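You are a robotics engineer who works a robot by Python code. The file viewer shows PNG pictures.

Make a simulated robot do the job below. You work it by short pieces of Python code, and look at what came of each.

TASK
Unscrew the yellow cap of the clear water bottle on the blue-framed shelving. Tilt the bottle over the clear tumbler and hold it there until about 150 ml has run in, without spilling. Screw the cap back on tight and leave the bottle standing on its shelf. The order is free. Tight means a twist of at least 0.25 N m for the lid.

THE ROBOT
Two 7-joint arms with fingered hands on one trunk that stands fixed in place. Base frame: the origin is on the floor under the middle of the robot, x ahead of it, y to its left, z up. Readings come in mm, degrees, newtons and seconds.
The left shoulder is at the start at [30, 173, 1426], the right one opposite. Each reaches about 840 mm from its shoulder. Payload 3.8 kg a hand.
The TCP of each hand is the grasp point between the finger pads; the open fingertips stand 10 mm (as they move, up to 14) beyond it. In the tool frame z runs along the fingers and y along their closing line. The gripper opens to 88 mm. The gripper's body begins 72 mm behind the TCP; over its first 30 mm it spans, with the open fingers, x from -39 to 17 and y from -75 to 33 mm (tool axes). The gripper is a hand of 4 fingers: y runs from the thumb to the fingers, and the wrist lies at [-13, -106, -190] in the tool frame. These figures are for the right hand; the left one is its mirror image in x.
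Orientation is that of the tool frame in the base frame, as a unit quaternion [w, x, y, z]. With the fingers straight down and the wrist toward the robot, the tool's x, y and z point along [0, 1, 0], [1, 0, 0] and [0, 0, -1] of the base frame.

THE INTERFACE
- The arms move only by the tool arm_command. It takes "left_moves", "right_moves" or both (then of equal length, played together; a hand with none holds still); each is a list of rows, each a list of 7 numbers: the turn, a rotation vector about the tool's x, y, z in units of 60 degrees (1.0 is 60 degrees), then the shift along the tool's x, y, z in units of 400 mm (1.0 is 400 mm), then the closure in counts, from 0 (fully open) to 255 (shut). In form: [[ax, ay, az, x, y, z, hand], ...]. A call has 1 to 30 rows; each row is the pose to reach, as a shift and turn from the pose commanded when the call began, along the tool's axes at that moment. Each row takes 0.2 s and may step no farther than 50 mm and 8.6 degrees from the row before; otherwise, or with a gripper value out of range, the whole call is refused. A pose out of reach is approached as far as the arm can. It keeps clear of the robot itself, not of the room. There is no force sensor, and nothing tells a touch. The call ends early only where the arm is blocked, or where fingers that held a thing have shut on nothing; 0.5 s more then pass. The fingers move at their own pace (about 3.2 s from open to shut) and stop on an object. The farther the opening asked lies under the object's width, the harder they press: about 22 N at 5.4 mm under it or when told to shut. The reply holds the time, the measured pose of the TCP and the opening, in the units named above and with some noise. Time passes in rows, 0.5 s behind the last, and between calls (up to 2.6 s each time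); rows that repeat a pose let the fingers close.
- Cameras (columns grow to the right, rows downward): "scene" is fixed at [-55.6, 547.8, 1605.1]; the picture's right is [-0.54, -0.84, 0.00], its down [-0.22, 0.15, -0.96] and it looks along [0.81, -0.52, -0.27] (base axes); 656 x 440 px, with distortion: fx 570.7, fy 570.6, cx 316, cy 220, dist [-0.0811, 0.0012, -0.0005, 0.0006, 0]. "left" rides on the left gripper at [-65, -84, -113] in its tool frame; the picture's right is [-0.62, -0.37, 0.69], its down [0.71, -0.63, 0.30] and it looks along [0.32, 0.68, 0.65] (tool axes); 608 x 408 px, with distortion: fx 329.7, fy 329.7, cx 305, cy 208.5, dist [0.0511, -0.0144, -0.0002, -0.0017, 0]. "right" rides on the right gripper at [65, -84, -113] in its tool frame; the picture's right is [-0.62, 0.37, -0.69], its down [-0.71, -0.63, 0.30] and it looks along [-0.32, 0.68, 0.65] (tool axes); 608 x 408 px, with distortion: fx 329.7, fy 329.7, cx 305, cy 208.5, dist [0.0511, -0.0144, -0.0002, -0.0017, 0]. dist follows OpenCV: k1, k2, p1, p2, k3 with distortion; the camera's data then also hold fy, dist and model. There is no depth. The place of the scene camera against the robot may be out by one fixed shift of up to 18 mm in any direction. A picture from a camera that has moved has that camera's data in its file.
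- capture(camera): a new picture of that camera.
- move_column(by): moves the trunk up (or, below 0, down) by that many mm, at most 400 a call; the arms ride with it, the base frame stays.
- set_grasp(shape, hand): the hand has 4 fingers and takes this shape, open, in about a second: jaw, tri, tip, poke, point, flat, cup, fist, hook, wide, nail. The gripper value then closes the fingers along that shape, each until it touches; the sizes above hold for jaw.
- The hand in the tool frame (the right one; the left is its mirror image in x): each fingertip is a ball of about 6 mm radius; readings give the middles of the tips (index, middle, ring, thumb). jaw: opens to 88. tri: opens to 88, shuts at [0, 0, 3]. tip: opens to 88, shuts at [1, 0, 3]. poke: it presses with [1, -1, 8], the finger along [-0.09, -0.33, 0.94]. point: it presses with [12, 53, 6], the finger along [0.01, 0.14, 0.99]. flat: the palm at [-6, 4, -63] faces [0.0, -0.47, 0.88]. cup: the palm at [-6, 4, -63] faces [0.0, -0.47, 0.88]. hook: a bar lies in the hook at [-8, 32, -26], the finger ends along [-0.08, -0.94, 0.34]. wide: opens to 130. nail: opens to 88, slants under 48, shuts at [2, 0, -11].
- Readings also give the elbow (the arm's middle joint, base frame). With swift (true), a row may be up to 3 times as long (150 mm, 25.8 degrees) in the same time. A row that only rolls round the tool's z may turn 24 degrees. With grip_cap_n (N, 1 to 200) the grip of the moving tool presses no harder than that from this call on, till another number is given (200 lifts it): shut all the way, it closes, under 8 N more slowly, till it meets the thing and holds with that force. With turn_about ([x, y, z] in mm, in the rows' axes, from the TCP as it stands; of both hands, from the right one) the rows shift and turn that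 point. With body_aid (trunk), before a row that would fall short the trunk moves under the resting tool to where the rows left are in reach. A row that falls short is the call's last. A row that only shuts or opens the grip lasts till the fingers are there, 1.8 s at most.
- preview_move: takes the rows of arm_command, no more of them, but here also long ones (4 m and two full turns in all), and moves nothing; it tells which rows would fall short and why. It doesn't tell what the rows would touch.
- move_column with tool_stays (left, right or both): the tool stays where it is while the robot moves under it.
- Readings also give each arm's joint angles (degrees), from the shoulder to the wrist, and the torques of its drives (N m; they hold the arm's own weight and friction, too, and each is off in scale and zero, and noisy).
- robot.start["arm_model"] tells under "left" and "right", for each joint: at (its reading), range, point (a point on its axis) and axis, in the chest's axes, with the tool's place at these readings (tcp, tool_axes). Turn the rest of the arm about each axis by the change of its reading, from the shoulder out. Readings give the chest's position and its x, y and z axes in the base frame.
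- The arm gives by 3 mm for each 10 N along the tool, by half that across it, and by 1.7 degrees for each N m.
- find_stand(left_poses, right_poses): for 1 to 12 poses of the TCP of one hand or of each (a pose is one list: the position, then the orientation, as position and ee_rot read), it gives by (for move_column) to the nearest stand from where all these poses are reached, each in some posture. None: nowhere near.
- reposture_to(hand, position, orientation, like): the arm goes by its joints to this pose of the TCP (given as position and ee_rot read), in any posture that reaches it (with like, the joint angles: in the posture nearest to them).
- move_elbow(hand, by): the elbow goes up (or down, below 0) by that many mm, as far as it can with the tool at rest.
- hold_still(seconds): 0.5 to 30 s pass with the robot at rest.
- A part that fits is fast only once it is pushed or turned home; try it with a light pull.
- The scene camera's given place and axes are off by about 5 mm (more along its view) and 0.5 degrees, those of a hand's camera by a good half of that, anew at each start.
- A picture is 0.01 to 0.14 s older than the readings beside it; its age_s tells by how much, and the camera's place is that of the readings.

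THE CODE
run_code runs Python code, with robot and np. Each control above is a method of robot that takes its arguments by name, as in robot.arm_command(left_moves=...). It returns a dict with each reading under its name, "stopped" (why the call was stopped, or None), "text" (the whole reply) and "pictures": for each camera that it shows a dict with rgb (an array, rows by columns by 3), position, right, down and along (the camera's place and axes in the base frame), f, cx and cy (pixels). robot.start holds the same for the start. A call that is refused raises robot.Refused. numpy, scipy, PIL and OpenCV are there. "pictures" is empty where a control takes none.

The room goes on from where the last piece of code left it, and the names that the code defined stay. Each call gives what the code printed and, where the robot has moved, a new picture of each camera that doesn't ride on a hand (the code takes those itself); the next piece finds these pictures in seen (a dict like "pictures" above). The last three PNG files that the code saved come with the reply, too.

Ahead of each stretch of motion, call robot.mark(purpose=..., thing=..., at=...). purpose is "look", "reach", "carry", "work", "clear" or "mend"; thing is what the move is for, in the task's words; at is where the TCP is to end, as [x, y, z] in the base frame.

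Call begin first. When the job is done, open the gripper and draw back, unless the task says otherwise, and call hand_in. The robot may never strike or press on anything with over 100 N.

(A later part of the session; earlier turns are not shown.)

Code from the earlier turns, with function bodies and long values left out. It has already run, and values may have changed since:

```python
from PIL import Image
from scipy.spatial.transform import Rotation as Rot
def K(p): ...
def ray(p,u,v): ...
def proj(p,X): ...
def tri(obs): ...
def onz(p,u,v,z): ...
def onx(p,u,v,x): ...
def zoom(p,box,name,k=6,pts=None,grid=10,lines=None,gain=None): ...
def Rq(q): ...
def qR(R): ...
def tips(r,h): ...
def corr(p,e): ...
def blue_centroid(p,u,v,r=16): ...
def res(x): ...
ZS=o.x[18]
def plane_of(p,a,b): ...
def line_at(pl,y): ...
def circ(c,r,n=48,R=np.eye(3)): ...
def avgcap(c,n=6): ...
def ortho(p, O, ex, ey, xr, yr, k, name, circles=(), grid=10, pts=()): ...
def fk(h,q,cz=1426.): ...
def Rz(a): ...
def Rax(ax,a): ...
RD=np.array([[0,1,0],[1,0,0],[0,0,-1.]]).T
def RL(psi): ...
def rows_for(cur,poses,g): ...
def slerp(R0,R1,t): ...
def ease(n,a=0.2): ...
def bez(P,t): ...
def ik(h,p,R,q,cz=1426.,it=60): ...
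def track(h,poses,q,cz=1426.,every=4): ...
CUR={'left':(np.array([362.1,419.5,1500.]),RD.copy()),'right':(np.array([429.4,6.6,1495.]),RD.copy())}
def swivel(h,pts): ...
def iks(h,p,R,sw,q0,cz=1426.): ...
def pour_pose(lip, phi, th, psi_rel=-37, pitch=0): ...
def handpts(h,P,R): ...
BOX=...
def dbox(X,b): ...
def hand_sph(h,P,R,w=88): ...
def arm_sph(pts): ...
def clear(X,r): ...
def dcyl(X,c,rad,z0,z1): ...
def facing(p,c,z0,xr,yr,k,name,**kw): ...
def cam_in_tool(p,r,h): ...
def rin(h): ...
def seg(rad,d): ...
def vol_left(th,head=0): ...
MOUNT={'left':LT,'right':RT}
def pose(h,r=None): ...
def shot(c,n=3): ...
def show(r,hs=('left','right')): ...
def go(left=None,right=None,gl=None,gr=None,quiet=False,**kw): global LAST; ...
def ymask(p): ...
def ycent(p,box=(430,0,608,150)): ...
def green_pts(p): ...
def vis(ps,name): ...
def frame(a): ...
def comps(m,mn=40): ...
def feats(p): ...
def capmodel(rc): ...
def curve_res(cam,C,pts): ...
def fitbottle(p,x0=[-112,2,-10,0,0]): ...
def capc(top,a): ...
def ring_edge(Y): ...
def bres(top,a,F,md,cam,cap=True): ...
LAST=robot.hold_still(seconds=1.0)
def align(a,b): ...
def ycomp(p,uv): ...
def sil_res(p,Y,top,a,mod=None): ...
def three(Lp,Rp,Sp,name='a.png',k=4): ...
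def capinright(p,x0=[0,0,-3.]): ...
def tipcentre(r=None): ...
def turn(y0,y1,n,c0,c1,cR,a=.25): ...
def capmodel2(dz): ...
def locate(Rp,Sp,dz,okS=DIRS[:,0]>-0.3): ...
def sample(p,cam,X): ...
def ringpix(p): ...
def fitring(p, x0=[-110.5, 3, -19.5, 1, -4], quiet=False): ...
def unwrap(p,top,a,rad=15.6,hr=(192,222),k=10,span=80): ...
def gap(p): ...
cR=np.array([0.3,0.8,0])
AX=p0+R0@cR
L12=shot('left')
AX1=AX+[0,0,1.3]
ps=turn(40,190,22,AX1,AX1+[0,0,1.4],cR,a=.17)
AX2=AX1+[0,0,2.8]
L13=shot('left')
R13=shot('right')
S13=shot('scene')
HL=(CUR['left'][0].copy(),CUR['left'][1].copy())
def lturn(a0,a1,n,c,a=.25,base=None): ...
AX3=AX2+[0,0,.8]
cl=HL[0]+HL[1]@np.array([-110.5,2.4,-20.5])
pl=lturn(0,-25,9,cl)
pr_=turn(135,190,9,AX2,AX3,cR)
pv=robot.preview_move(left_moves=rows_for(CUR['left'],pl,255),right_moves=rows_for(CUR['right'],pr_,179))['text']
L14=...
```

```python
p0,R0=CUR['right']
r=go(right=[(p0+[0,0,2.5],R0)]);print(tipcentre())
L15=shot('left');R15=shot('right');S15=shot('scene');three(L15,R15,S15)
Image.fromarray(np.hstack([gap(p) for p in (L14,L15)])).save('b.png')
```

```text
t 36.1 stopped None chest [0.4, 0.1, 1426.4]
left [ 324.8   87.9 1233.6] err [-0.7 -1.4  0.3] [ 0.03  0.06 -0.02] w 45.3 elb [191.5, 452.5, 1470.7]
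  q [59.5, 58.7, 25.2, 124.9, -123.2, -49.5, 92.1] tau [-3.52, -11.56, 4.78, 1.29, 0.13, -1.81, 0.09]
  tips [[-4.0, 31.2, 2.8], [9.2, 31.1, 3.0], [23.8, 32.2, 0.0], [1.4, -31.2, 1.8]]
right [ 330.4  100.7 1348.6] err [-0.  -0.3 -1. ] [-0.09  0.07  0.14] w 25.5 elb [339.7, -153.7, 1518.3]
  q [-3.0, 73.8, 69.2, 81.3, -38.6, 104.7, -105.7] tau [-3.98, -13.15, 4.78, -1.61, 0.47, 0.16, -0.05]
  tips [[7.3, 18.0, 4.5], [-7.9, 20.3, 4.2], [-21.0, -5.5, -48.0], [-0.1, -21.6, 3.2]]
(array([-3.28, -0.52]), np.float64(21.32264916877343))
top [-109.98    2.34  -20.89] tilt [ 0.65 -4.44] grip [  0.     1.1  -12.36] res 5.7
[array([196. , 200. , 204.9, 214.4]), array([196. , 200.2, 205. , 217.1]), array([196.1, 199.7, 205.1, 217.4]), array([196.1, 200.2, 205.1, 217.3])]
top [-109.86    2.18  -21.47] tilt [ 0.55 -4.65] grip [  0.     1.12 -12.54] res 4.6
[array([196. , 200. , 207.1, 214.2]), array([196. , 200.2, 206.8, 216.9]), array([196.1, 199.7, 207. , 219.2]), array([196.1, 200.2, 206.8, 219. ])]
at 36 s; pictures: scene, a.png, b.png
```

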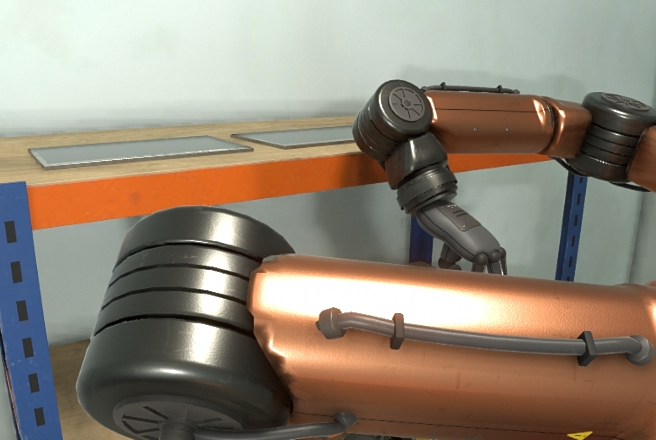

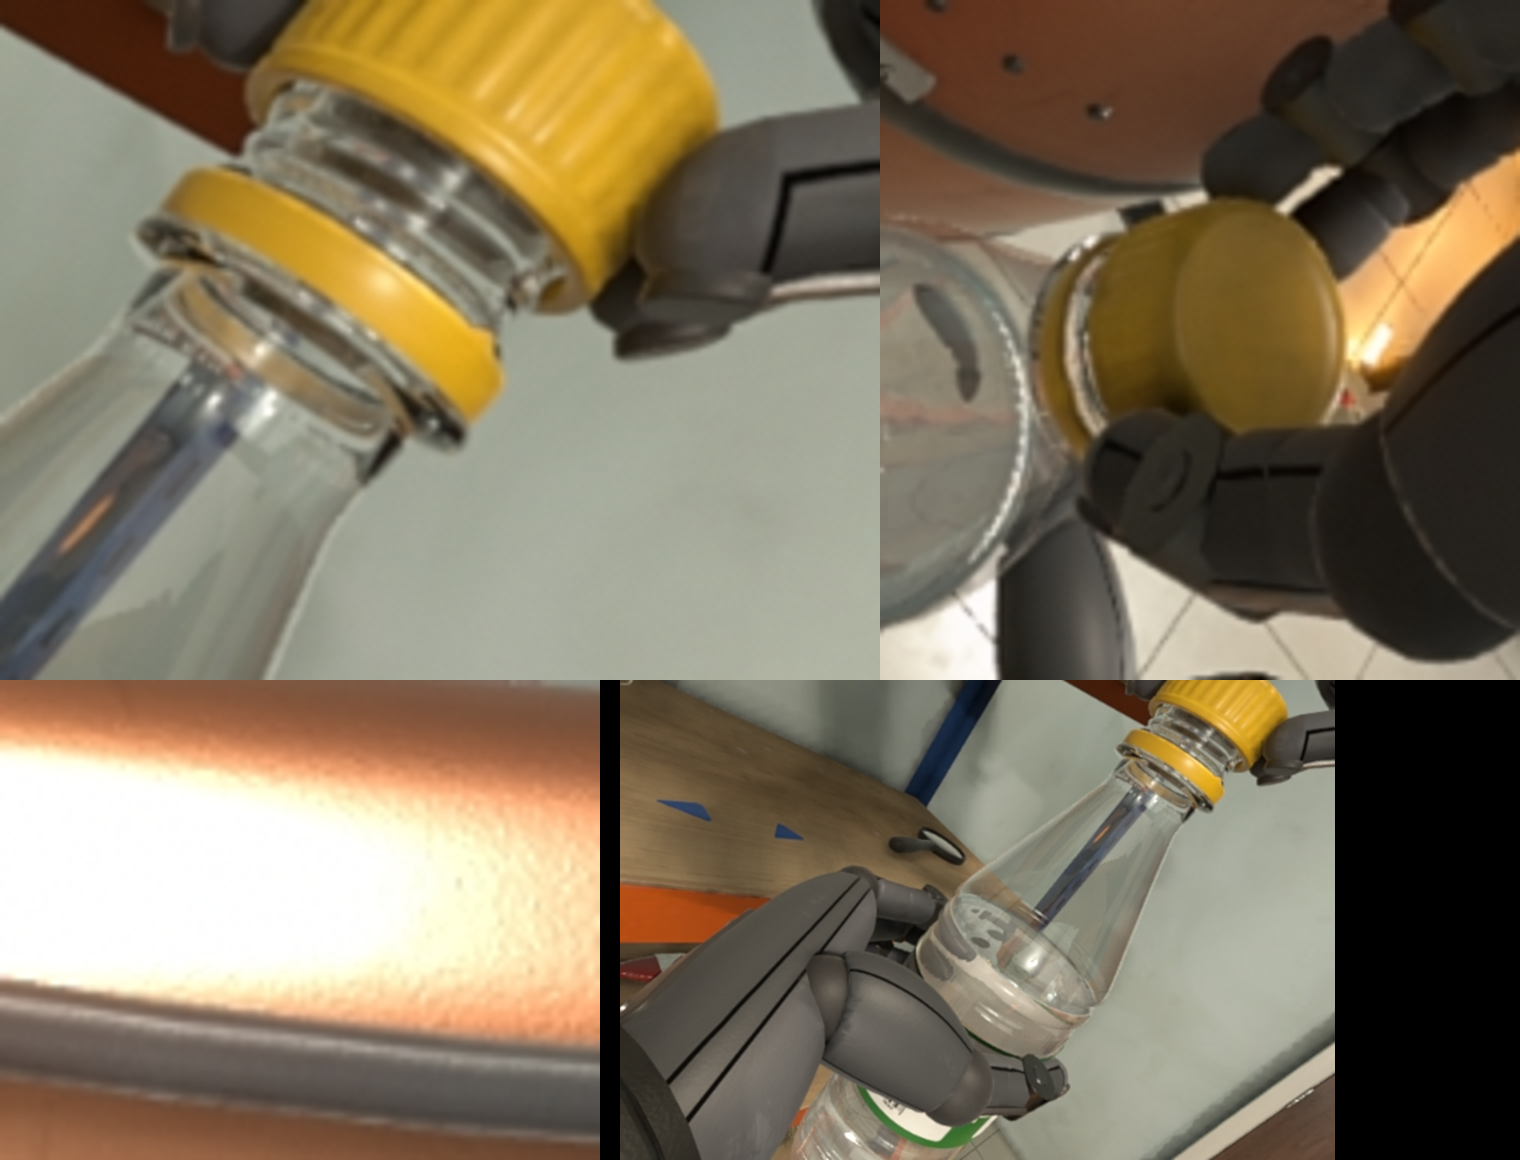

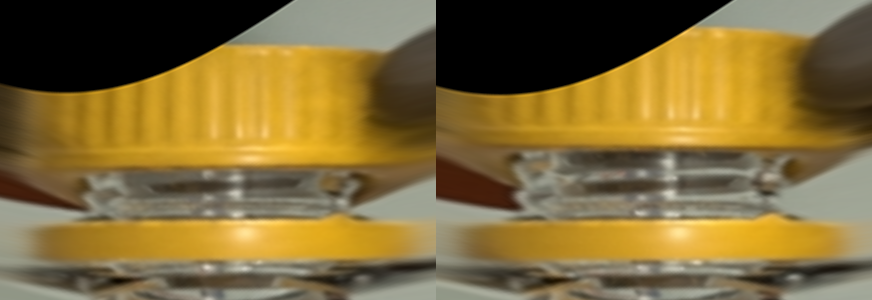

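```python
p0,R0=CUR['right'];OFF=dict(right=(p0.copy(),R0.copy()),left=(CUR['left'][0].copy(),CUR['left'][1].copy()))
robot.mark(purpose='carry',thing='yellow cap',at=[430,-70,1260])
r=go(right=[(p0+[0,0,24*t],R0) for t in ease(5,.4)]);print(tipcentre())
L16=shot('left');R16=shot('right');S16=shot('scene');three(L16,R16,S16)
top,axb=fitring(L16)
im,h=unwrap(L16,top,axb,rad=12.5,hr=(192,222),k=20);Image.fromarray(im).save('b.png')
T=np.array([844,121.5]);ZR=ZS+90.5
def bottle_pose(lip,phi,th,psi,top,axb):
    d=Rz(phi)@[1,0,0];Rt=Rax(np.cross([0,0,1],d),th)
    R=Rt@RL(psi)@align(axb,[-1,0,0]);mouth=np.array(lip)-12*(Rt@d)
    return mouth-R@(top-2*axb),R
def bottle_pts(p,R,top,axb):
    a=R@axb;t=p+R@top;Rb=frame(a)
    return np.vstack([circ(t+(h-215.3)*a,r_,16,Rb) for h,r_ in [(0,30),(10,32.5),(50,32.5),(100,32.5),(132,32),(145,28),(158,23.5),(172,18.5),(185,13.5),(195,16.5),(200,16),(213.5,13)]])
PHI=-65;PSI=-7;dP=Rz(PHI)@[1,0,0]
LIP=np.array([*T,ZR+21])-12*dP
pl0,Rl0=CUR['left'];m0=pl0+Rl0@(top-2*axb)
pe,Re=bottle_pose(LIP+[0,0,30],PHI,60,PSI,top,axb);me=pe+Re@(top-2*axb)
n=30;tl_=np.r_[0,0,ease(28,.25)];tr_=np.r_[ease(22,.18),np.ones(8)]
Ru0=RL(-110)@align(axb,[-1,0,0]);dR=Rl0@Ru0.T
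def smooth(t,a,b): x=np.clip((t-a)/(b-a),0,1);return x*x*(2-x)
pl=[];pr_=[]
for t,u in zip(tl_,tr_):
    m=bez([m0,[345,160,1425],[560,215,1425],[770,165,1375],me],t)
    R=slerp(dR,np.eye(3),t)@Rax(np.cross([0,0,1],dP),60*smooth(t,.4,1))@RL(-110+(PSI+110)*(1-(1-t)**1.3))@align(axb,[-1,0,0])
    pl.append((m-R@(top-2*axb),R))
    pr_.append((bez([CUR['right'][0],[325,20,1400],[390,-70,1330],[430,-70,1260]],u),Rz(190+(45-190)*u)@RD))
def check(pl,pr_,step=1):
    prev=None
    for i,((p,R),(p2,R2)) in enumerate(zip(pl,pr_)):
        Xb=bottle_pts(p,R,top,axb);Xl,rl=hand_sph('left',p,R,50);X=np.vstack([Xb,Xl]);r_=np.r_[np.zeros(len(Xb)),rl];Xr,rr=hand_sph('right',p2,R2,26)
        Xr=np.vstack([Xr,p2+R2@[0,0,3]]);rr=np.r_[rr,12]
        dd=(np.linalg.norm(X[:,None]-Xr[None],axis=2)-r_[:,None]-rr[None]).min()
        st=(0,0) if prev is None else (np.linalg.norm(p-prev[0]).round(0),np.degrees(Rot.from_matrix(R@prev[1].T).magnitude()).round(1));prev=(p,R)
        if i%step==0: print(i,p.round(0),list(clear(X,r_).values()),'tumb',(dcyl(X,T,40,ZS,ZR)-r_).min().round(0),'hands',dd.round(0),'R',min(clear(Xr,rr).values()),'step',*st)
check(pl,pr_)
track('left',pl,LAST['left_joint angles']);track('right',pr_,LAST['right_joint angles'])
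print(robot.preview_move(left_moves=rows_for(CUR['left'],pl,255),right_moves=rows_for(CUR['right'],pr_,179))['text'])
```

```text
t 37.5 stopped None chest [0.4, 0.1, 1425.4]
left [ 324.8   88.  1233.6] err [-0.7 -1.3  0.3] [ 0.03  0.06 -0.02] w 45.3 elb [191.5, 452.5, 1470.7]
  q [59.5, 58.6, 25.3, 125.0, -123.1, -49.6, 92.1] tau [-3.63, -11.42, 4.81, 1.19, 0.16, -1.74, 0.09]
  tips [[-5.0, 31.2, 3.0], [9.7, 31.4, 2.9], [23.7, 32.3, 0.3], [0.4, -29.9, 1.8]]
right [ 329.1  100.  1372.9] err [-1.3 -1.  -0.7] [-0.07 -0.09  0.14] w 25.5 elb [332.8, -150.1, 1543.5]
  q [-5.0, 69.5, 67.0, 79.8, -34.2, 105.3, -107.2] tau [-3.77, -12.95, 4.68, -1.55, 0.47, 0.16, -0.02]
  tips [[7.3, 18.0, 4.5], [-7.9, 20.3, 4.2], [-21.0, -5.5, -47.0], [-0.1, -21.6, 3.2]]
(array([-3.28, -0.52]), np.float64(21.32264916877343))
top [-110.04    2.49  -21.96] tilt [ 0.83 -4.98] grip [  0.    0.9 -12.4] res 4.3
0 [ 325.   89. 1233.] [124, 190, 222, 508] tumb 417.0 hands 18.0 R 39 step 0 0
1 [ 325.   89. 1233.] [124, 190, 222, 508] tumb 417.0 hands 18.0 R 39 step 0.0 0.0
2 [ 326.   90. 1234.] [124, 189, 223, 507] tumb 417.0 hands 19.0 R 40 step 1.0 0.5
3 [ 327.   92. 1238.] [125, 186, 225, 507] tumb 416.0 hands 23.0 R 39 step 4.0 1.4
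4 [ 329.   96. 1243.] [126, 182, 229, 505] tumb 414.0 hands 22.0 R 39 step 7.0 2.3
5 [ 333.  101. 1250.] [127, 175, 233, 502] tumb 411.0 hands 26.0 R 38 step 10.0 3.1
6 [ 341.  108. 1258.] [122, 165, 237, 496] tumb 405.0 hands 41.0 R 37 step 13.0 4.0
7 [ 352.  116. 1266.] [113, 152, 241, 486] tumb 396.0 hands 48.0 R 35 step 16.0 4.8
8 [ 369.  125. 1275.] [100, 134, 244, 472] tumb 383.0 hands 63.0 R 34 step 21.0 5.6
9 [ 391.  133. 1282.] [83, 113, 244, 454] tumb 366.0 hands 81.0 R 33 step 25.0 6.0
10 [ 416.  142. 1288.] [65, 90, 242, 433] tumb 348.0 hands 100.0 R 34 step 27.0 5.9
11 [ 443.  149. 1292.] [48, 69, 238, 409] tumb 327.0 hands 117.0 R 35 step 29.0 5.8
12 [ 473.  155. 1294.] [42, 53, 233, 384] tumb 301.0 hands 134.0 R 39 step 30.0 5.6
13 [ 504.  160. 1294.] [42, 49, 229, 356] tumb 273.0 hands 149.0 R 43 step 32.0 5.5
14 [ 535.  165. 1293.] [41, 51, 225, 325] tumb 246.0 hands 164.0 R 49 step 32.0 5.5
15 [ 567.  171. 1290.] [37, 53, 224, 296] tumb 219.0 hands 178.0 R 56 step 32.0 5.7
16 [ 597.  178. 1285.] [32, 56, 224, 267] tumb 194.0 hands 178.0 R 61 step 32.0 6.1
17 [ 627.  186. 1280.] [27, 61, 226, 239] tumb 170.0 hands 179.0 R 66 step 31.0 6.6
18 [ 655.  193. 1275.] [22, 66, 229, 212] tumb 146.0 hands 174.0 R 71 step 30.0 7.0
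19 [ 682.  201. 1269.] [18, 73, 234, 187] tumb 125.0 hands 165.0 R 75 step 28.0 7.3
20 [ 707.  208. 1264.] [15, 81, 243, 161] tumb 103.0 hands 158.0 R 77 step 27.0 7.5
21 [ 730.  214. 1260.] [14, 89, 247, 137] tumb 83.0 hands 153.0 R 78 step 25.0 7.6
22 [ 752.  218. 1255.] [14, 99, 249, 112] tumb 66.0 hands 151.0 R 78 step 22.0 7.5
23 [ 770.  222. 1251.] [16, 110, 254, 91] tumb 53.0 hands 153.0 R 78 step 19.0 6.7
24 [ 783.  224. 1248.] [17, 119, 259, 75] tumb 42.0 hands 157.0 R 78 step 14.0 5.4
25 [ 793.  224. 1245.] [19, 127, 263, 63] tumb 34.0 hands 161.0 R 78 step 10.0 4.1
26 [ 799.  225. 1242.] [19, 133, 266, 55] tumb 28.0 hands 165.0 R 78 step 7.0 3.0
27 [ 804.  225. 1240.] [20, 138, 268, 50] tumb 23.0 hands 167.0 R 78 step 5.0 2.0
28 [ 806.  225. 1239.] [20, 141, 270, 47] tumb 21.0 hands 169.0 R 78 step 3.0 1.1
29 [ 807.  225. 1239.] [20, 142, 270, 46] tumb 20.0 hands 169.0 R 78 step 1.0 0.4
0 [  59.   59.   25.  125. -123.  -49.   92.] 0.000 elb [ 193.  451. 1473.] wr [ 291.  304. 1231.]
4 [  62.   57.   27.  128. -119.  -48.   89.] 0.000 elb [ 178.  458. 1480.] wr [ 279.  308. 1241.]
8 [ 72.  54.  36. 135. -98. -43.  76.] 0.000 elb [ 136.  473. 1495.] wr [ 258.  311. 1274.]
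12 [ 68.  56.  43. 132. -57. -47.  51.] 0.000 elb [ 159.  466. 1488.] wr [ 296.  282. 1294.]
16 [ 50.  60.  41. 118. -22. -57.  33.] 0.000 elb [ 238.  416. 1486.] wr [ 387.  232. 1303.]
20 [ 29.  65.  32.  93.   5. -63.   9.] 0.000 elb [ 307.  334. 1482.] wr [ 494.  184. 1302.]
24 [ 14.  79.  23.  60.  14. -64. -14.] 0.000 elb [ 347.  245. 1430.] wr [ 581.  146. 1270.]
28 [ 10.  88.  20.  42.  15. -60. -23.] 0.000 elb [ 351.  205. 1390.] wr [ 608.  136. 1250.]
29 [  9.  89.  20.  41.  15. -60. -23.] 0.000 elb [ 351.  204. 1388.] wr [ 608.  136. 1249.]
0 [  -5.   69.   67.   80.  -34.  105. -107.] 0.000 elb [ 334. -153. 1540.] wr [ 433.  128. 1564.]
4 [  8.  61.  68.  91. -29.  91. -92.] 0.000 elb [ 322. -229. 1558.] wr [ 439.   46. 1569.]
8 [ 25.  51.  68. 104. -26.  71. -77.] 0.000 elb [ 278. -316. 1580.] wr [ 433.  -60. 1556.]
12 [ 38.  42.  65. 115. -26.  49. -62.] 0.000 elb [ 227. -360. 1603.] wr [ 411. -136. 1526.]
16 [ 37.  33.  50. 123. -30.  22. -40.] 0.000 elb [ 202. -350. 1637.] wr [ 383. -166. 1485.]
20 [  7.  27.  13. 128. -32.  -0. -15.] 0.000 elb [ 209. -279. 1675.] wr [ 365. -155. 1451.]
24 [  5.  27.  11. 128. -32.  -1. -14.] 0.000 elb [ 210. -274. 1677.] wr [ 364. -154. 1450.]
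28 [  5.  27.  11. 128. -32.  -1. -14.] 0.000 elb [ 210. -274. 1677.] wr [ 364. -154. 1450.]
29 [  5.  27.  11. 128. -32.  -1. -14.] 0.000 elb [ 210. -274. 1677.] wr [ 364. -154. 1450.]
every row is in reach
left fingertips at the last pose, as now bent (base frame): [[821.0, 240.0, 1262.0], [815.0, 252.0, 1256.0], [807.0, 262.0, 1252.0], [799.0, 207.0, 1215.0]]
right fingertips at the last pose, as now bent (base frame): [[437.0, -53.0, 1256.0], [449.0, -62.0, 1256.0], [440.0, -90.0, 1307.0], [415.0, -86.0, 1257.0]]
at 38 s; pictures: scene, a.png, b.png
```

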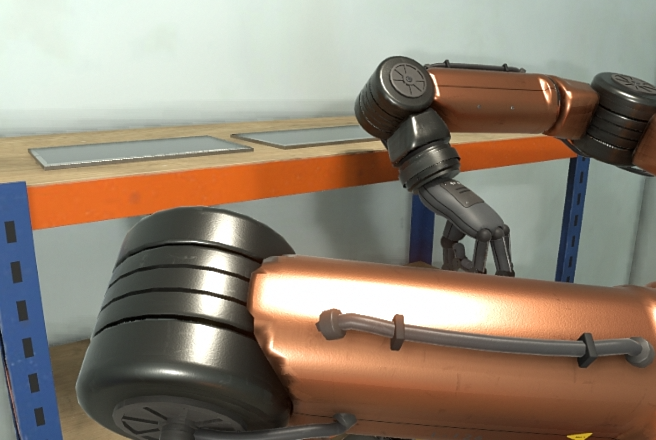

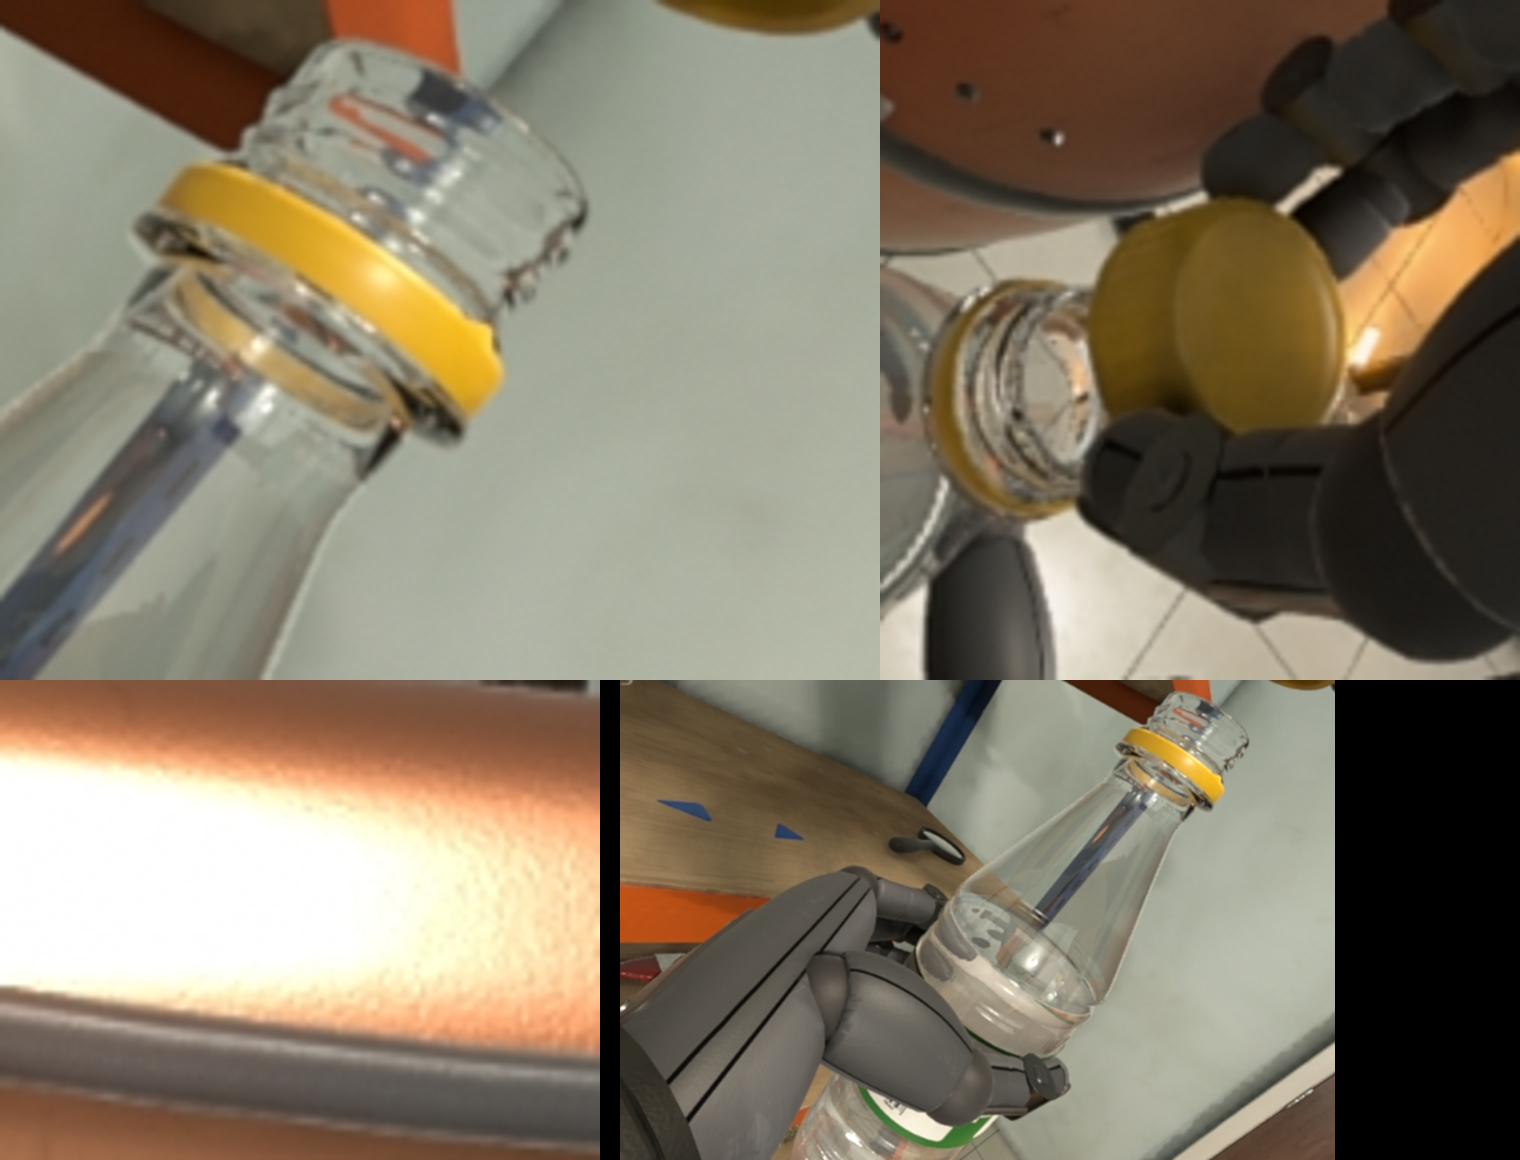

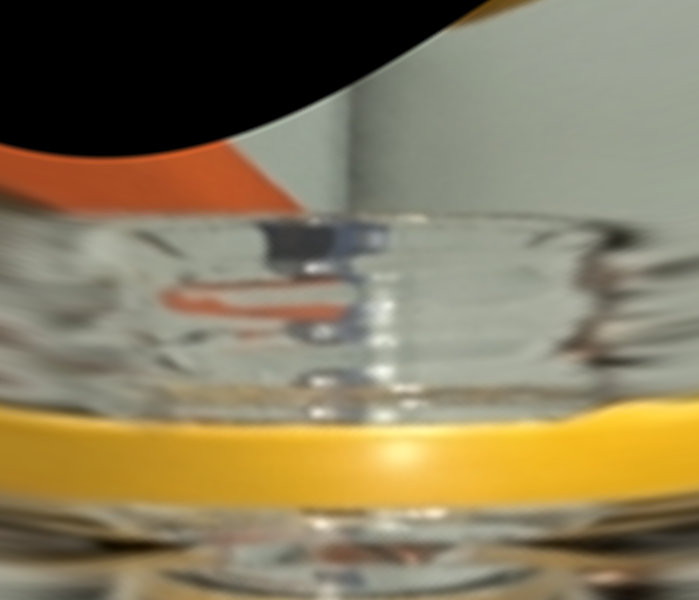

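```python
def camat(h,P,R):
    m=MOUNT[h];q=dict(m);q['position']=P+R@m['position']
    for k in('right','down','along'):q[k]=R@m[k]
    return q
for P_,yw in (([430,-70,1300],45),([430,-120,1300],55),([430,-160,1300],60),([435,-200,1290],65),([430,-120,1320],50)):
    c=camat('right',np.array(P_,float),Rz(yw)@RD);print(P_,yw,c['position'].round(0),proj(c,[[*T,ZS],[*T,ZR],[*T,ZR+60],[790,230,1250]]).round(0).tolist(),np.linalg.norm(c['position']-[*T,1190]).round(0))
    ps=[(bez([CUR['right'][0],[325,20,1400],[390,P_[1],1350],P_],u),Rz(190+(yw-190)*u)@RD) for u in ease(22,.18)]
    track('right',ps,LAST['right_joint angles'],every=100)
```

```text
[430, -70, 1300] 45 [ 324.  -83. 1414.] [[384.0, 163.0], [432.0, 141.0], [471.0, 123.0], [406.0, 68.0]] 602.0
0 [  -5.   69.   67.   80.  -34.  105. -107.] 0.000 elb [ 334. -153. 1540.] wr [ 433.  128. 1564.]
21 [ 12.  23.  22. 127. -33.   7. -11.] 0.000 elb [ 184. -290. 1687.] wr [ 364. -154. 1490.]
[430, -120, 1300] 55 [ 328. -151. 1414.] [[398.0, 179.0], [445.0, 159.0], [484.0, 143.0], [425.0, 89.0]] 625.0
0 [  -5.   69.   67.   80.  -34.  105. -107.] 0.000 elb [ 334. -153. 1540.] wr [ 433.  129. 1564.]
21 [ 43.  27.  48. 123. -27.  19. -37.] 0.000 elb [ 172. -357. 1652.] wr [ 380. -214. 1490.]
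[430, -160, 1300] 60 [ 331. -199. 1414.] [[404.0, 181.0], [451.0, 162.0], [489.0, 147.0], [433.0, 94.0]] 645.0
0 [  -5.   69.   67.   80.  -34.  105. -107.] 0.000 elb [ 334. -153. 1540.] wr [ 433.  129. 1564.]
21 [ 55.  31.  57. 120. -24.  27. -49.] 0.000 elb [ 159. -388. 1632.] wr [ 388. -258. 1490.]
[435, -200, 1290] 65 [ 340. -248. 1404.] [[414.0, 182.0], [462.0, 163.0], [500.0, 148.0], [446.0, 97.0]] 661.0
0 [  -5.   69.   67.   80.  -34.  105. -107.] 0.000 elb [ 334. -153. 1540.] wr [ 433.  129. 1564.]
21 [ 62.  36.  60. 114. -25.  35. -59.] 0.000 elb [ 154. -413. 1606.] wr [ 402. -301. 1480.]
[430, -120, 1320] 50 [ 326. -142. 1434.] [[379.0, 163.0], [424.0, 142.0], [459.0, 125.0], [401.0, 72.0]] 630.0
0 [  -5.   69.   67.   80.  -34.  105. -107.] 0.000 elb [ 334. -153. 1540.] wr [ 433.  128. 1564.]
21 [ 42.  23.  48. 124. -25.  18. -31.] 0.000 elb [ 158. -345. 1670.] wr [ 372. -209. 1510.]
at 38 s; pictures: none, as the robot has not moved
```

```python
Rnow=CUR['right'][1];cands=[]
Xl=np.vstack([hand_sph('left',p,R,50)[0] for p,R in pl[10:]]);rl=np.concatenate([hand_sph('left',p,R,50)[1] for p,R in pl[10:]])
for yw in (20,35,50,65,80):
 for tilt in (0,15,30,45,60):
  for az in (-30,0,30,60):
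   R=Rax(np.cross(Rz(az)@[1,0,0],[0,0,1]),tilt)@Rz(yw)@RD
   for x in (430,480,530,580):
    for y in (-20,-70,-130,-190):
     for z in (1210,1260,1310):
      P_=np.array([x,y,z],float);c=camat('right',P_,R)
      X,r_=hand_sph('right',P_,R,26)
      if min((dbox(X,b)-r_).min() for b in BOX.values())<35: continue
      Q=np.array([[*T,ZS],[*T,ZR+40]])
      if ((Q-c['position'])@c['along']).min()<150: continue
      uv=proj(c,Q)
      if not all((50<u<560 and 45<v<125) or (50<u<190 and 45<v<360) or (50<u<255 and 45<v<195) for u,v in uv): continue
      if (np.linalg.norm(X[:,None]-Xl[None],axis=2)-r_[:,None]-rl[None]).min()<60: continue
      d=np.linalg.norm(c['position']-[*T,1190]);ang=np.degrees(Rot.from_matrix(R@Rnow.T).magnitude())
      cands.append((d+2*ang+0.7*tilt,d,ang,yw,tilt,az,x,y,z,uv.round(0).tolist()))
cands.sort();print(len(cands))
seen_=set()
for c in cands:
    if c[3:6] in seen_: continue
    seen_.add(c[3:6])
    if len(seen_)>22: break
    yw,tilt,az,x,y,z=c[3:9];P_=np.array([x,y,z],float)
    ps=[(bez([CUR['right'][0],[325,0,1400],[370,y,1300],P_],u),Rax(np.cross(Rz(az)@[1,0,0],[0,0,1]),tilt*u)@Rz(190+(yw-190)*u)@RD) for u in ease(24,.18)]
    q=LAST['right_joint angles']
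    for p,R in ps: q,e,pts=ik('right',p,R,q)
    print(np.round(c[1:9]),c[9],q.round(0),pts[3].round(0),min(clear(*arm_sph(pts)).values()))
```

```text
612
[ 449.  155.   35.   15.    0.  580.  -70. 1210.] [[308.0, 104.0], [404.0, 51.0]] [ -3.  48.  -1. 107. -18. -19. -25.] [ 292. -228. 1610.] 34
[ 453.  155.   35.   15.   60.  580.  -70. 1210.] [[314.0, 124.0], [394.0, 50.0]] [ 24.  53.  27. 101. -18.  -4. -34.] [ 290. -321. 1554.] 29
[ 453.  155.   35.   15.   30.  580.  -70. 1210.] [[304.0, 120.0], [390.0, 56.0]] [ 14.  49.  17. 105. -18. -14. -32.] [ 292. -289. 1580.] 36
[ 446.  156.   35.   30.  -30.  580.  -70. 1210.] [[298.0, 82.0], [405.0, 61.0]] [-38.  59. -38. 112.  -9. -35. -14.] [ 273.  -72. 1617.] 66
[ 485.  141.   50.   30.  -30.  580. -130. 1210.] [[340.0, 91.0], [441.0, 81.0]] [-15.  47. -22. 110. -31. -27. -28.] [ 285. -188. 1627.] 45
[ 428.  170.   20.   30.  -30.  580.  -20. 1260.] [[221.0, 89.0], [326.0, 57.0]] [-60.  68. -55. 112.   2. -27.   9.] [ 207.   28. 1610.] 61
[ 428.  170.   20.   30.    0.  580.  -20. 1210.] [[233.0, 122.0], [326.0, 67.0]] [-14.  55.  -5. 114.   6. -51. -30.] [ 308. -164. 1595.] 83
[ 458.  156.   35.   30.    0.  580.  -70. 1210.] [[258.0, 122.0], [351.0, 84.0]] [  5.  50.   6. 114. -13. -41. -42.] [ 300. -254. 1587.] 75
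[ 447.  157.   35.   45.  -30.  580.  -70. 1210.] [[269.0, 73.0], [374.0, 77.0]] [  28.   68.   43.  116. -169.   65.   71.] [ 314. -323. 1476.] 102
[ 484.  133.   65.   60.    0.  580.  -70. 1310.] [[143.0, 173.0], [243.0, 192.0]] [ 11.  41.  11. 120. -36. -49. -65.] [ 266. -287. 1619.] 78
[ 435.  170.   20.   30.   30.  580.  -20. 1210.] [[241.0, 152.0], [315.0, 78.0]] [ 18.  58.  26. 113.  -5. -44. -40.] [ 312. -292. 1535.] 82
[ 424.  171.   20.   45.  -30.  580.  -20. 1260.] [[176.0, 78.0], [291.0, 67.0]] [   9.   62.   34.  115. -158.   77.   93.] [ 328. -241. 1536.] 88
[ 439.  158.   35.   60.    0.  580.  -20. 1260.] [[109.0, 189.0], [224.0, 167.0]] [ -5.  59.  -0. 118. -15. -82. -48.] [ 324. -195. 1562.] 98
[ 465.  156.   35.   30.   30.  580.  -70. 1210.] [[254.0, 157.0], [331.0, 99.0]] [ 36.  59.  37. 110. -21. -27. -51.] [ 280. -364. 1506.] 86
[ 439.  158.   35.   60.  -30.  580.  -20. 1310.] [[143.0, 76.0], [258.0, 105.0]] [  10.   58.   37.  118. -164.   77.   74.] [ 318. -252. 1555.] 94
[ 416.  171.   20.   60.  -30.  580.  -20. 1260.] [[127.0, 58.0], [255.0, 71.0]] [   9.   69.   32.  114. -172.   91.   89.] [ 342. -229. 1497.] 93
[ 468.  146.   50.   60.    0.  580.  -70. 1260.] [[146.0, 161.0], [250.0, 163.0]] [ 13.  53.  10. 119. -32. -66. -62.] [ 302. -285. 1563.] 101
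[ 470.  146.   50.   60.  -30.  580.  -70. 1310.] [[215.0, 72.0], [308.0, 111.0]] [  25.   54.   46.  122. -163.   62.   55.] [ 290. -318. 1555.] 83
[ 431.  171.   20.   45.    0.  580.  -20. 1210.] [[179.0, 146.0], [276.0, 99.0]] [ -6.  62.   2. 115.  -1. -74. -36.] [ 330. -183. 1550.] 95
[ 486.  143.   50.   45.  -30.  580. -130. 1210.] [[320.0, 79.0], [417.0, 93.0]] [  43.   66.   52.  117. -164.   48.   45.] [ 270. -388. 1467.] 99
[ 459.  157.   35.   45.    0.  580.  -20. 1310.] [[138.0, 192.0], [239.0, 163.0]] [-10.  43.  -1. 120.  -6. -55. -42.] [ 273. -204. 1640.] 81
[ 487.  155.   35.   15.  -30.  530.  -70. 1210.] [[343.0, 94.0], [441.0, 54.0]] [-25.  46. -24. 117. -17. -23. -15.] [ 267. -151. 1647.] 66
at 38 s; pictures: none, as the robot has not moved
```

```python
def bottle_pose(lip,phi,th,psi,top,axb):
    d=Rz(phi)@[1,0,0];Rt=Rax(np.cross([0,0,1],d),th)
    R=Rt@RL(psi)@align(axb,[-1,0,0]);mouth=np.array(lip)-12*(Rt@d)
    return mouth-R@(top-3.5*axb),R
PW=np.array([550,-100,1215.])
def Rwait(u): return Rax(np.cross(Rz(-10)@[1,0,0],[0,0,1]),30*u**1.5)@Rz(190+(45-190)*u)@RD
m0=pl0+Rl0@(top-3.5*axb)
TH0=55
pe,Re=bottle_pose(LIP+[0,0,55],PHI,TH0,PSI,top,axb);me=pe+Re@(top-3.5*axb)
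tl_=np.r_[0,0,ease(28,.25)];tr_=np.r_[ease(25,.18),np.ones(5)]
UP=(CUR['right'][0].copy(),CUR['right'][1].copy());QUP=list(LAST['right_joint angles'])
pl=[];pr_=[]
for t,u in zip(tl_,tr_):
    m=bez([m0,[345,160,1425],[560,215,1425],[770,165,1385],me],t)
    R=slerp(dR,np.eye(3),t)@Rax(np.cross([0,0,1],dP),TH0*smooth(t,.4,1))@RL(-110+(PSI+110)*(1-(1-t)**1.3))@align(axb,[-1,0,0])
    pl.append((m-R@(top-3.5*axb),R))
    pr_.append((bez([UP[0],[320,0,1400],[370,-100,1270],PW],u),Rwait(u)))
check(pl,pr_)
def track2(h,ps,every=3):
    q=LAST[h+'_joint angles']
    for i,(p,R) in enumerate(ps):
        q,e,pts=ik(h,p,R,q)
        if i%every==0 or i==len(ps)-1: print(i,q.round(0),pts[3].round(0),pts[5].round(0),min((dbox(arm_sph(pts)[0],b)-arm_sph(pts)[1]).min() for b in BOX.values()).round(0))
track2('left',pl);track2('right',pr_)
c=camat('right',*pr_[-1]);print(c['position'],proj(c,[[*T,ZS],[*T,ZR],[*T,ZR+60],[790,230,1250]]).round(0))
print(robot.preview_move(left_moves=rows_for(CUR['left'],pl,255),right_moves=rows_for(CUR['right'],pr_,179))['text'])
```

```text
0 [ 325.   89. 1233.] [124, 190, 222, 508] tumb 417.0 hands 17.0 R 39 step 0 0
1 [ 325.   89. 1233.] [124, 190, 222, 508] tumb 417.0 hands 17.0 R 40 step 0.0 0.0
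2 [ 326.   90. 1234.] [124, 189, 223, 507] tumb 417.0 hands 18.0 R 41 step 1.0 0.5
3 [ 327.   92. 1238.] [125, 186, 225, 507] tumb 416.0 hands 20.0 R 42 step 4.0 1.4
4 [ 329.   96. 1243.] [127, 182, 229, 505] tumb 414.0 hands 21.0 R 44 step 7.0 2.3
5 [ 333.  101. 1250.] [127, 175, 233, 502] tumb 411.0 hands 28.0 R 45 step 10.0 3.1
6 [ 341.  108. 1258.] [122, 165, 237, 496] tumb 405.0 hands 43.0 R 46 step 13.0 4.0
7 [ 352.  116. 1267.] [113, 151, 241, 486] tumb 396.0 hands 57.0 R 47 step 17.0 4.8
8 [ 369.  125. 1276.] [100, 133, 244, 472] tumb 383.0 hands 73.0 R 48 step 21.0 5.6
9 [ 391.  133. 1284.] [83, 112, 244, 454] tumb 366.0 hands 92.0 R 49 step 25.0 6.0
10 [ 416.  142. 1290.] [66, 89, 242, 433] tumb 348.0 hands 108.0 R 51 step 27.0 5.9
11 [ 443.  149. 1294.] [50, 67, 238, 409] tumb 327.0 hands 124.0 R 54 step 29.0 5.8
12 [ 473.  155. 1296.] [45, 50, 233, 384] tumb 302.0 hands 138.0 R 57 step 30.0 5.6
13 [ 504.  160. 1298.] [46, 46, 228, 356] tumb 274.0 hands 153.0 R 61 step 32.0 5.5
14 [ 535.  165. 1297.] [45, 46, 226, 325] tumb 246.0 hands 168.0 R 66 step 32.0 5.5
15 [ 567.  171. 1295.] [43, 47, 224, 296] tumb 220.0 hands 185.0 R 70 step 32.0 5.6
16 [ 598.  177. 1292.] [39, 50, 225, 266] tumb 194.0 hands 196.0 R 73 step 32.0 6.0
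17 [ 627.  184. 1288.] [35, 53, 228, 238] tumb 170.0 hands 197.0 R 75 step 31.0 6.3
18 [ 656.  191. 1284.] [31, 57, 231, 211] tumb 146.0 hands 191.0 R 77 step 30.0 6.7
19 [ 683.  197. 1279.] [27, 62, 237, 185] tumb 124.0 hands 185.0 R 79 step 28.0 7.0
20 [ 709.  204. 1275.] [25, 68, 246, 160] tumb 105.0 hands 178.0 R 68 step 27.0 7.1
21 [ 733.  209. 1272.] [24, 75, 255, 136] tumb 86.0 hands 169.0 R 61 step 25.0 7.1
22 [ 754.  213. 1269.] [25, 83, 258, 111] tumb 69.0 hands 159.0 R 56 step 22.0 7.0
23 [ 772.  216. 1266.] [26, 91, 263, 90] tumb 56.0 hands 151.0 R 53 step 18.0 6.3
24 [ 786.  218. 1263.] [28, 99, 268, 75] tumb 47.0 hands 144.0 R 52 step 14.0 5.0
25 [ 795.  219. 1261.] [29, 105, 272, 63] tumb 40.0 hands 140.0 R 52 step 10.0 3.9
26 [ 802.  219. 1259.] [30, 110, 274, 55] tumb 35.0 hands 138.0 R 52 step 7.0 2.8
27 [ 806.  219. 1257.] [30, 114, 276, 50] tumb 32.0 hands 137.0 R 52 step 5.0 1.8
28 [ 809.  219. 1256.] [31, 117, 278, 47] tumb 30.0 hands 137.0 R 52 step 3.0 1.0
29 [ 809.  219. 1256.] [31, 117, 278, 46] tumb 30.0 hands 137.0 R 52 step 1.0 0.3
0 [  59.   59.   25.  125. -123.  -49.   92.] [ 193.  451. 1473.] [ 291.  304. 1231.] 177.0
3 [  61.   58.   26.  126. -121.  -49.   91.] [ 186.  454. 1476.] [ 286.  306. 1235.] 184.0
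6 [  67.   55.   31.  131. -112.  -46.   84.] [ 157.  466. 1489.] [ 265.  312. 1257.] 211.0
9 [ 73.  54.  39. 135. -88. -43.  70.] [ 131.  475. 1496.] [ 260.  308. 1283.] 228.0
12 [ 68.  56.  43. 133. -57. -47.  51.] [ 159.  465. 1491.] [ 296.  282. 1297.] 205.0
15 [ 54.  58.  43. 123. -30. -55.  38.] [ 218.  432. 1488.] [ 362.  244. 1304.] 152.0
18 [ 39.  61.  38. 107.  -6. -60.  23.] [ 274.  377. 1494.] [ 441.  206. 1313.] 88.0
21 [ 24.  68.  31.  85.   9. -63.   4.] [ 320.  311. 1478.] [ 521.  169. 1306.] 45.0
24 [ 14.  78.  25.  61.  15. -64. -12.] [ 347.  246. 1437.] [ 583.  142. 1284.] 42.0
27 [ 10.  85.  22.  46.  16. -61. -19.] [ 352.  212. 1405.] [ 607.  132. 1269.] 58.0
29 [  9.  87.  22.  43.  16. -60. -21.] [ 352.  206. 1399.] [ 610.  131. 1266.] 61.0
0 [  -5.   69.   67.   80.  -34.  105. -107.] [ 334. -153. 1540.] [ 433.  129. 1564.] 46.0
3 [  2.  65.  68.  87. -31.  97. -99.] [ 329. -197. 1551.] [ 433.   83. 1568.] 49.0
6 [ 16.  56.  69. 100. -30.  83. -88.] [ 304. -271. 1571.] [ 425.    3. 1565.] 53.0
9 [ 29.  48.  69. 111. -31.  66. -79.] [ 264. -329. 1588.] [ 409.  -69. 1549.] 57.0
12 [ 40.  42.  67. 120. -35.  47. -70.] [ 225. -363. 1603.] [ 390. -128. 1519.] 64.0
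15 [ 43.  37.  57. 125. -43.  25. -57.] [ 204. -369. 1617.] [ 375. -167. 1478.] 78.0
18 [ 20.  31.  21. 127. -48.  -7. -40.] [ 220. -312. 1650.] [ 372. -183. 1426.] 84.0
21 [  5.  40.   2. 123. -26. -30. -45.] [ 264. -267. 1631.] [ 387. -176. 1373.] 89.0
24 [  4.  44.   0. 120. -20. -37. -45.] [ 280. -258. 1615.] [ 397. -169. 1354.] 85.0
27 [  4.  44.   0. 120. -20. -37. -45.] [ 280. -258. 1615.] [ 397. -169. 1354.] 85.0
29 [  4.  44.   0. 120. -20. -37. -45.] [ 280. -258. 1615.] [ 397. -169. 1354.] 85.0
[ 401.62 -104.99 1262.95] [[294. 126.]
 [354. 113.]
 [397. 103.]
 [348.  17.]]
every row is in reach
left fingertips at the last pose, as now bent (base frame): [[823.0, 236.0, 1279.0], [817.0, 248.0, 1271.0], [809.0, 257.0, 1267.0], [803.0, 199.0, 1233.0]]
right fingertips at the last pose, as now bent (base frame): [[559.0, -83.0, 1214.0], [569.0, -92.0, 1220.0], [535.0, -116.0, 1262.0], [538.0, -116.0, 1206.0]]
at 38 s; pictures: scene
```

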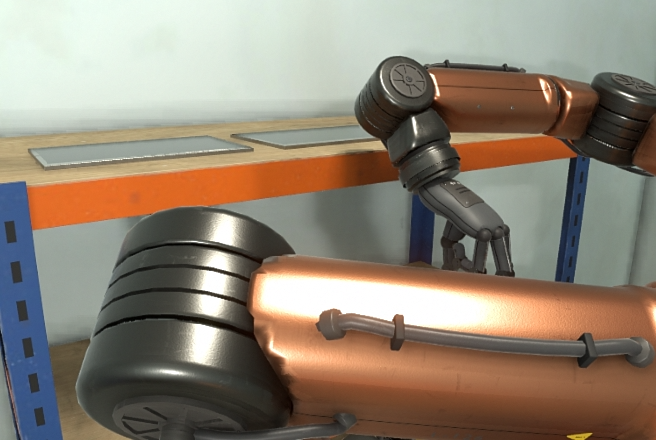

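```python
robot.mark(purpose='carry',thing='clear water bottle',at=[float(v) for v in pe])
PATH_IN=(list(pl),list(pr_))
r=go(left=pl,right=pr_);print(tipcentre())
L17=shot('left');R17=shot('right',5)
top1,ax1=fitring(L17);Pl,Rl=pose('left');aw=Rl@ax1;print('tilt',np.degrees(np.arccos(aw[2])),'az',np.degrees(np.arctan2(aw[1],aw[0])),'mouth',Pl+Rl@(top1-3.5*ax1),me)
zoom(L17,(0,0,608,408),'a.png',k=2,grid=50)
P=np.vstack([circ([*T,ZS],36),circ([*T,ZR],39.5),bottle_pts(Pl,Rl,top1,ax1)])
zoom(R17,(0,0,608,408),'b.png',k=2,grid=50)
zoom(R17,(270,0,450,170),'c.png',k=6,pts=proj(R17,P))
```

```text
t 44.0 stopped None chest [0.7, -0.6, 1425.7]
left [ 810.5  217.8 1255.7] err [ 1.  -1.5 -0.4] [-0.05 -0.16 -0.25] w 45.1 elb [353.7, 202.9, 1403.4]
  q [8.8, 86.2, 20.1, 43.5, 17.2, -59.8, -19.4] tau [-7.67, -20.01, 2.64, -5.59, -1.04, -1.05, 0.02]
  tips [[-5.0, 31.2, 3.0], [9.1, 30.7, 2.8], [23.7, 32.3, 0.3], [-1.0, -30.7, 1.5]]
right [ 550.1 -100.1 1214.2] err [ 0.1 -0.1 -0.8] [-0.1   0.13  0.07] w 25.5 elb [279.3, -263.5, 1615.2]
  q [5.3, 44.2, 2.5, 119.6, -19.0, -36.0, -47.3] tau [-3.54, -11.54, 2.39, -2.13, -0.22, -0.49, -0.04]
  tips [[7.3, 18.0, 4.5], [-7.9, 20.3, 4.2], [-21.0, -5.5, -47.0], [-0.1, -21.6, 3.2]]
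(array([-3.28, -0.52]), np.float64(21.32264916877343))
top [-110.02    4.09  -26.07] tilt [ 2.03 -7.3 ] grip [  0.     0.2  -12.05] res 16.5
tilt 52.6778027808053 az -66.99854269277341 mouth [ 833.52  137.54 1326.78] [ 836.02  138.61 1324.04]
at 44 s; pictures: scene, a.png, b.png, c.png
```

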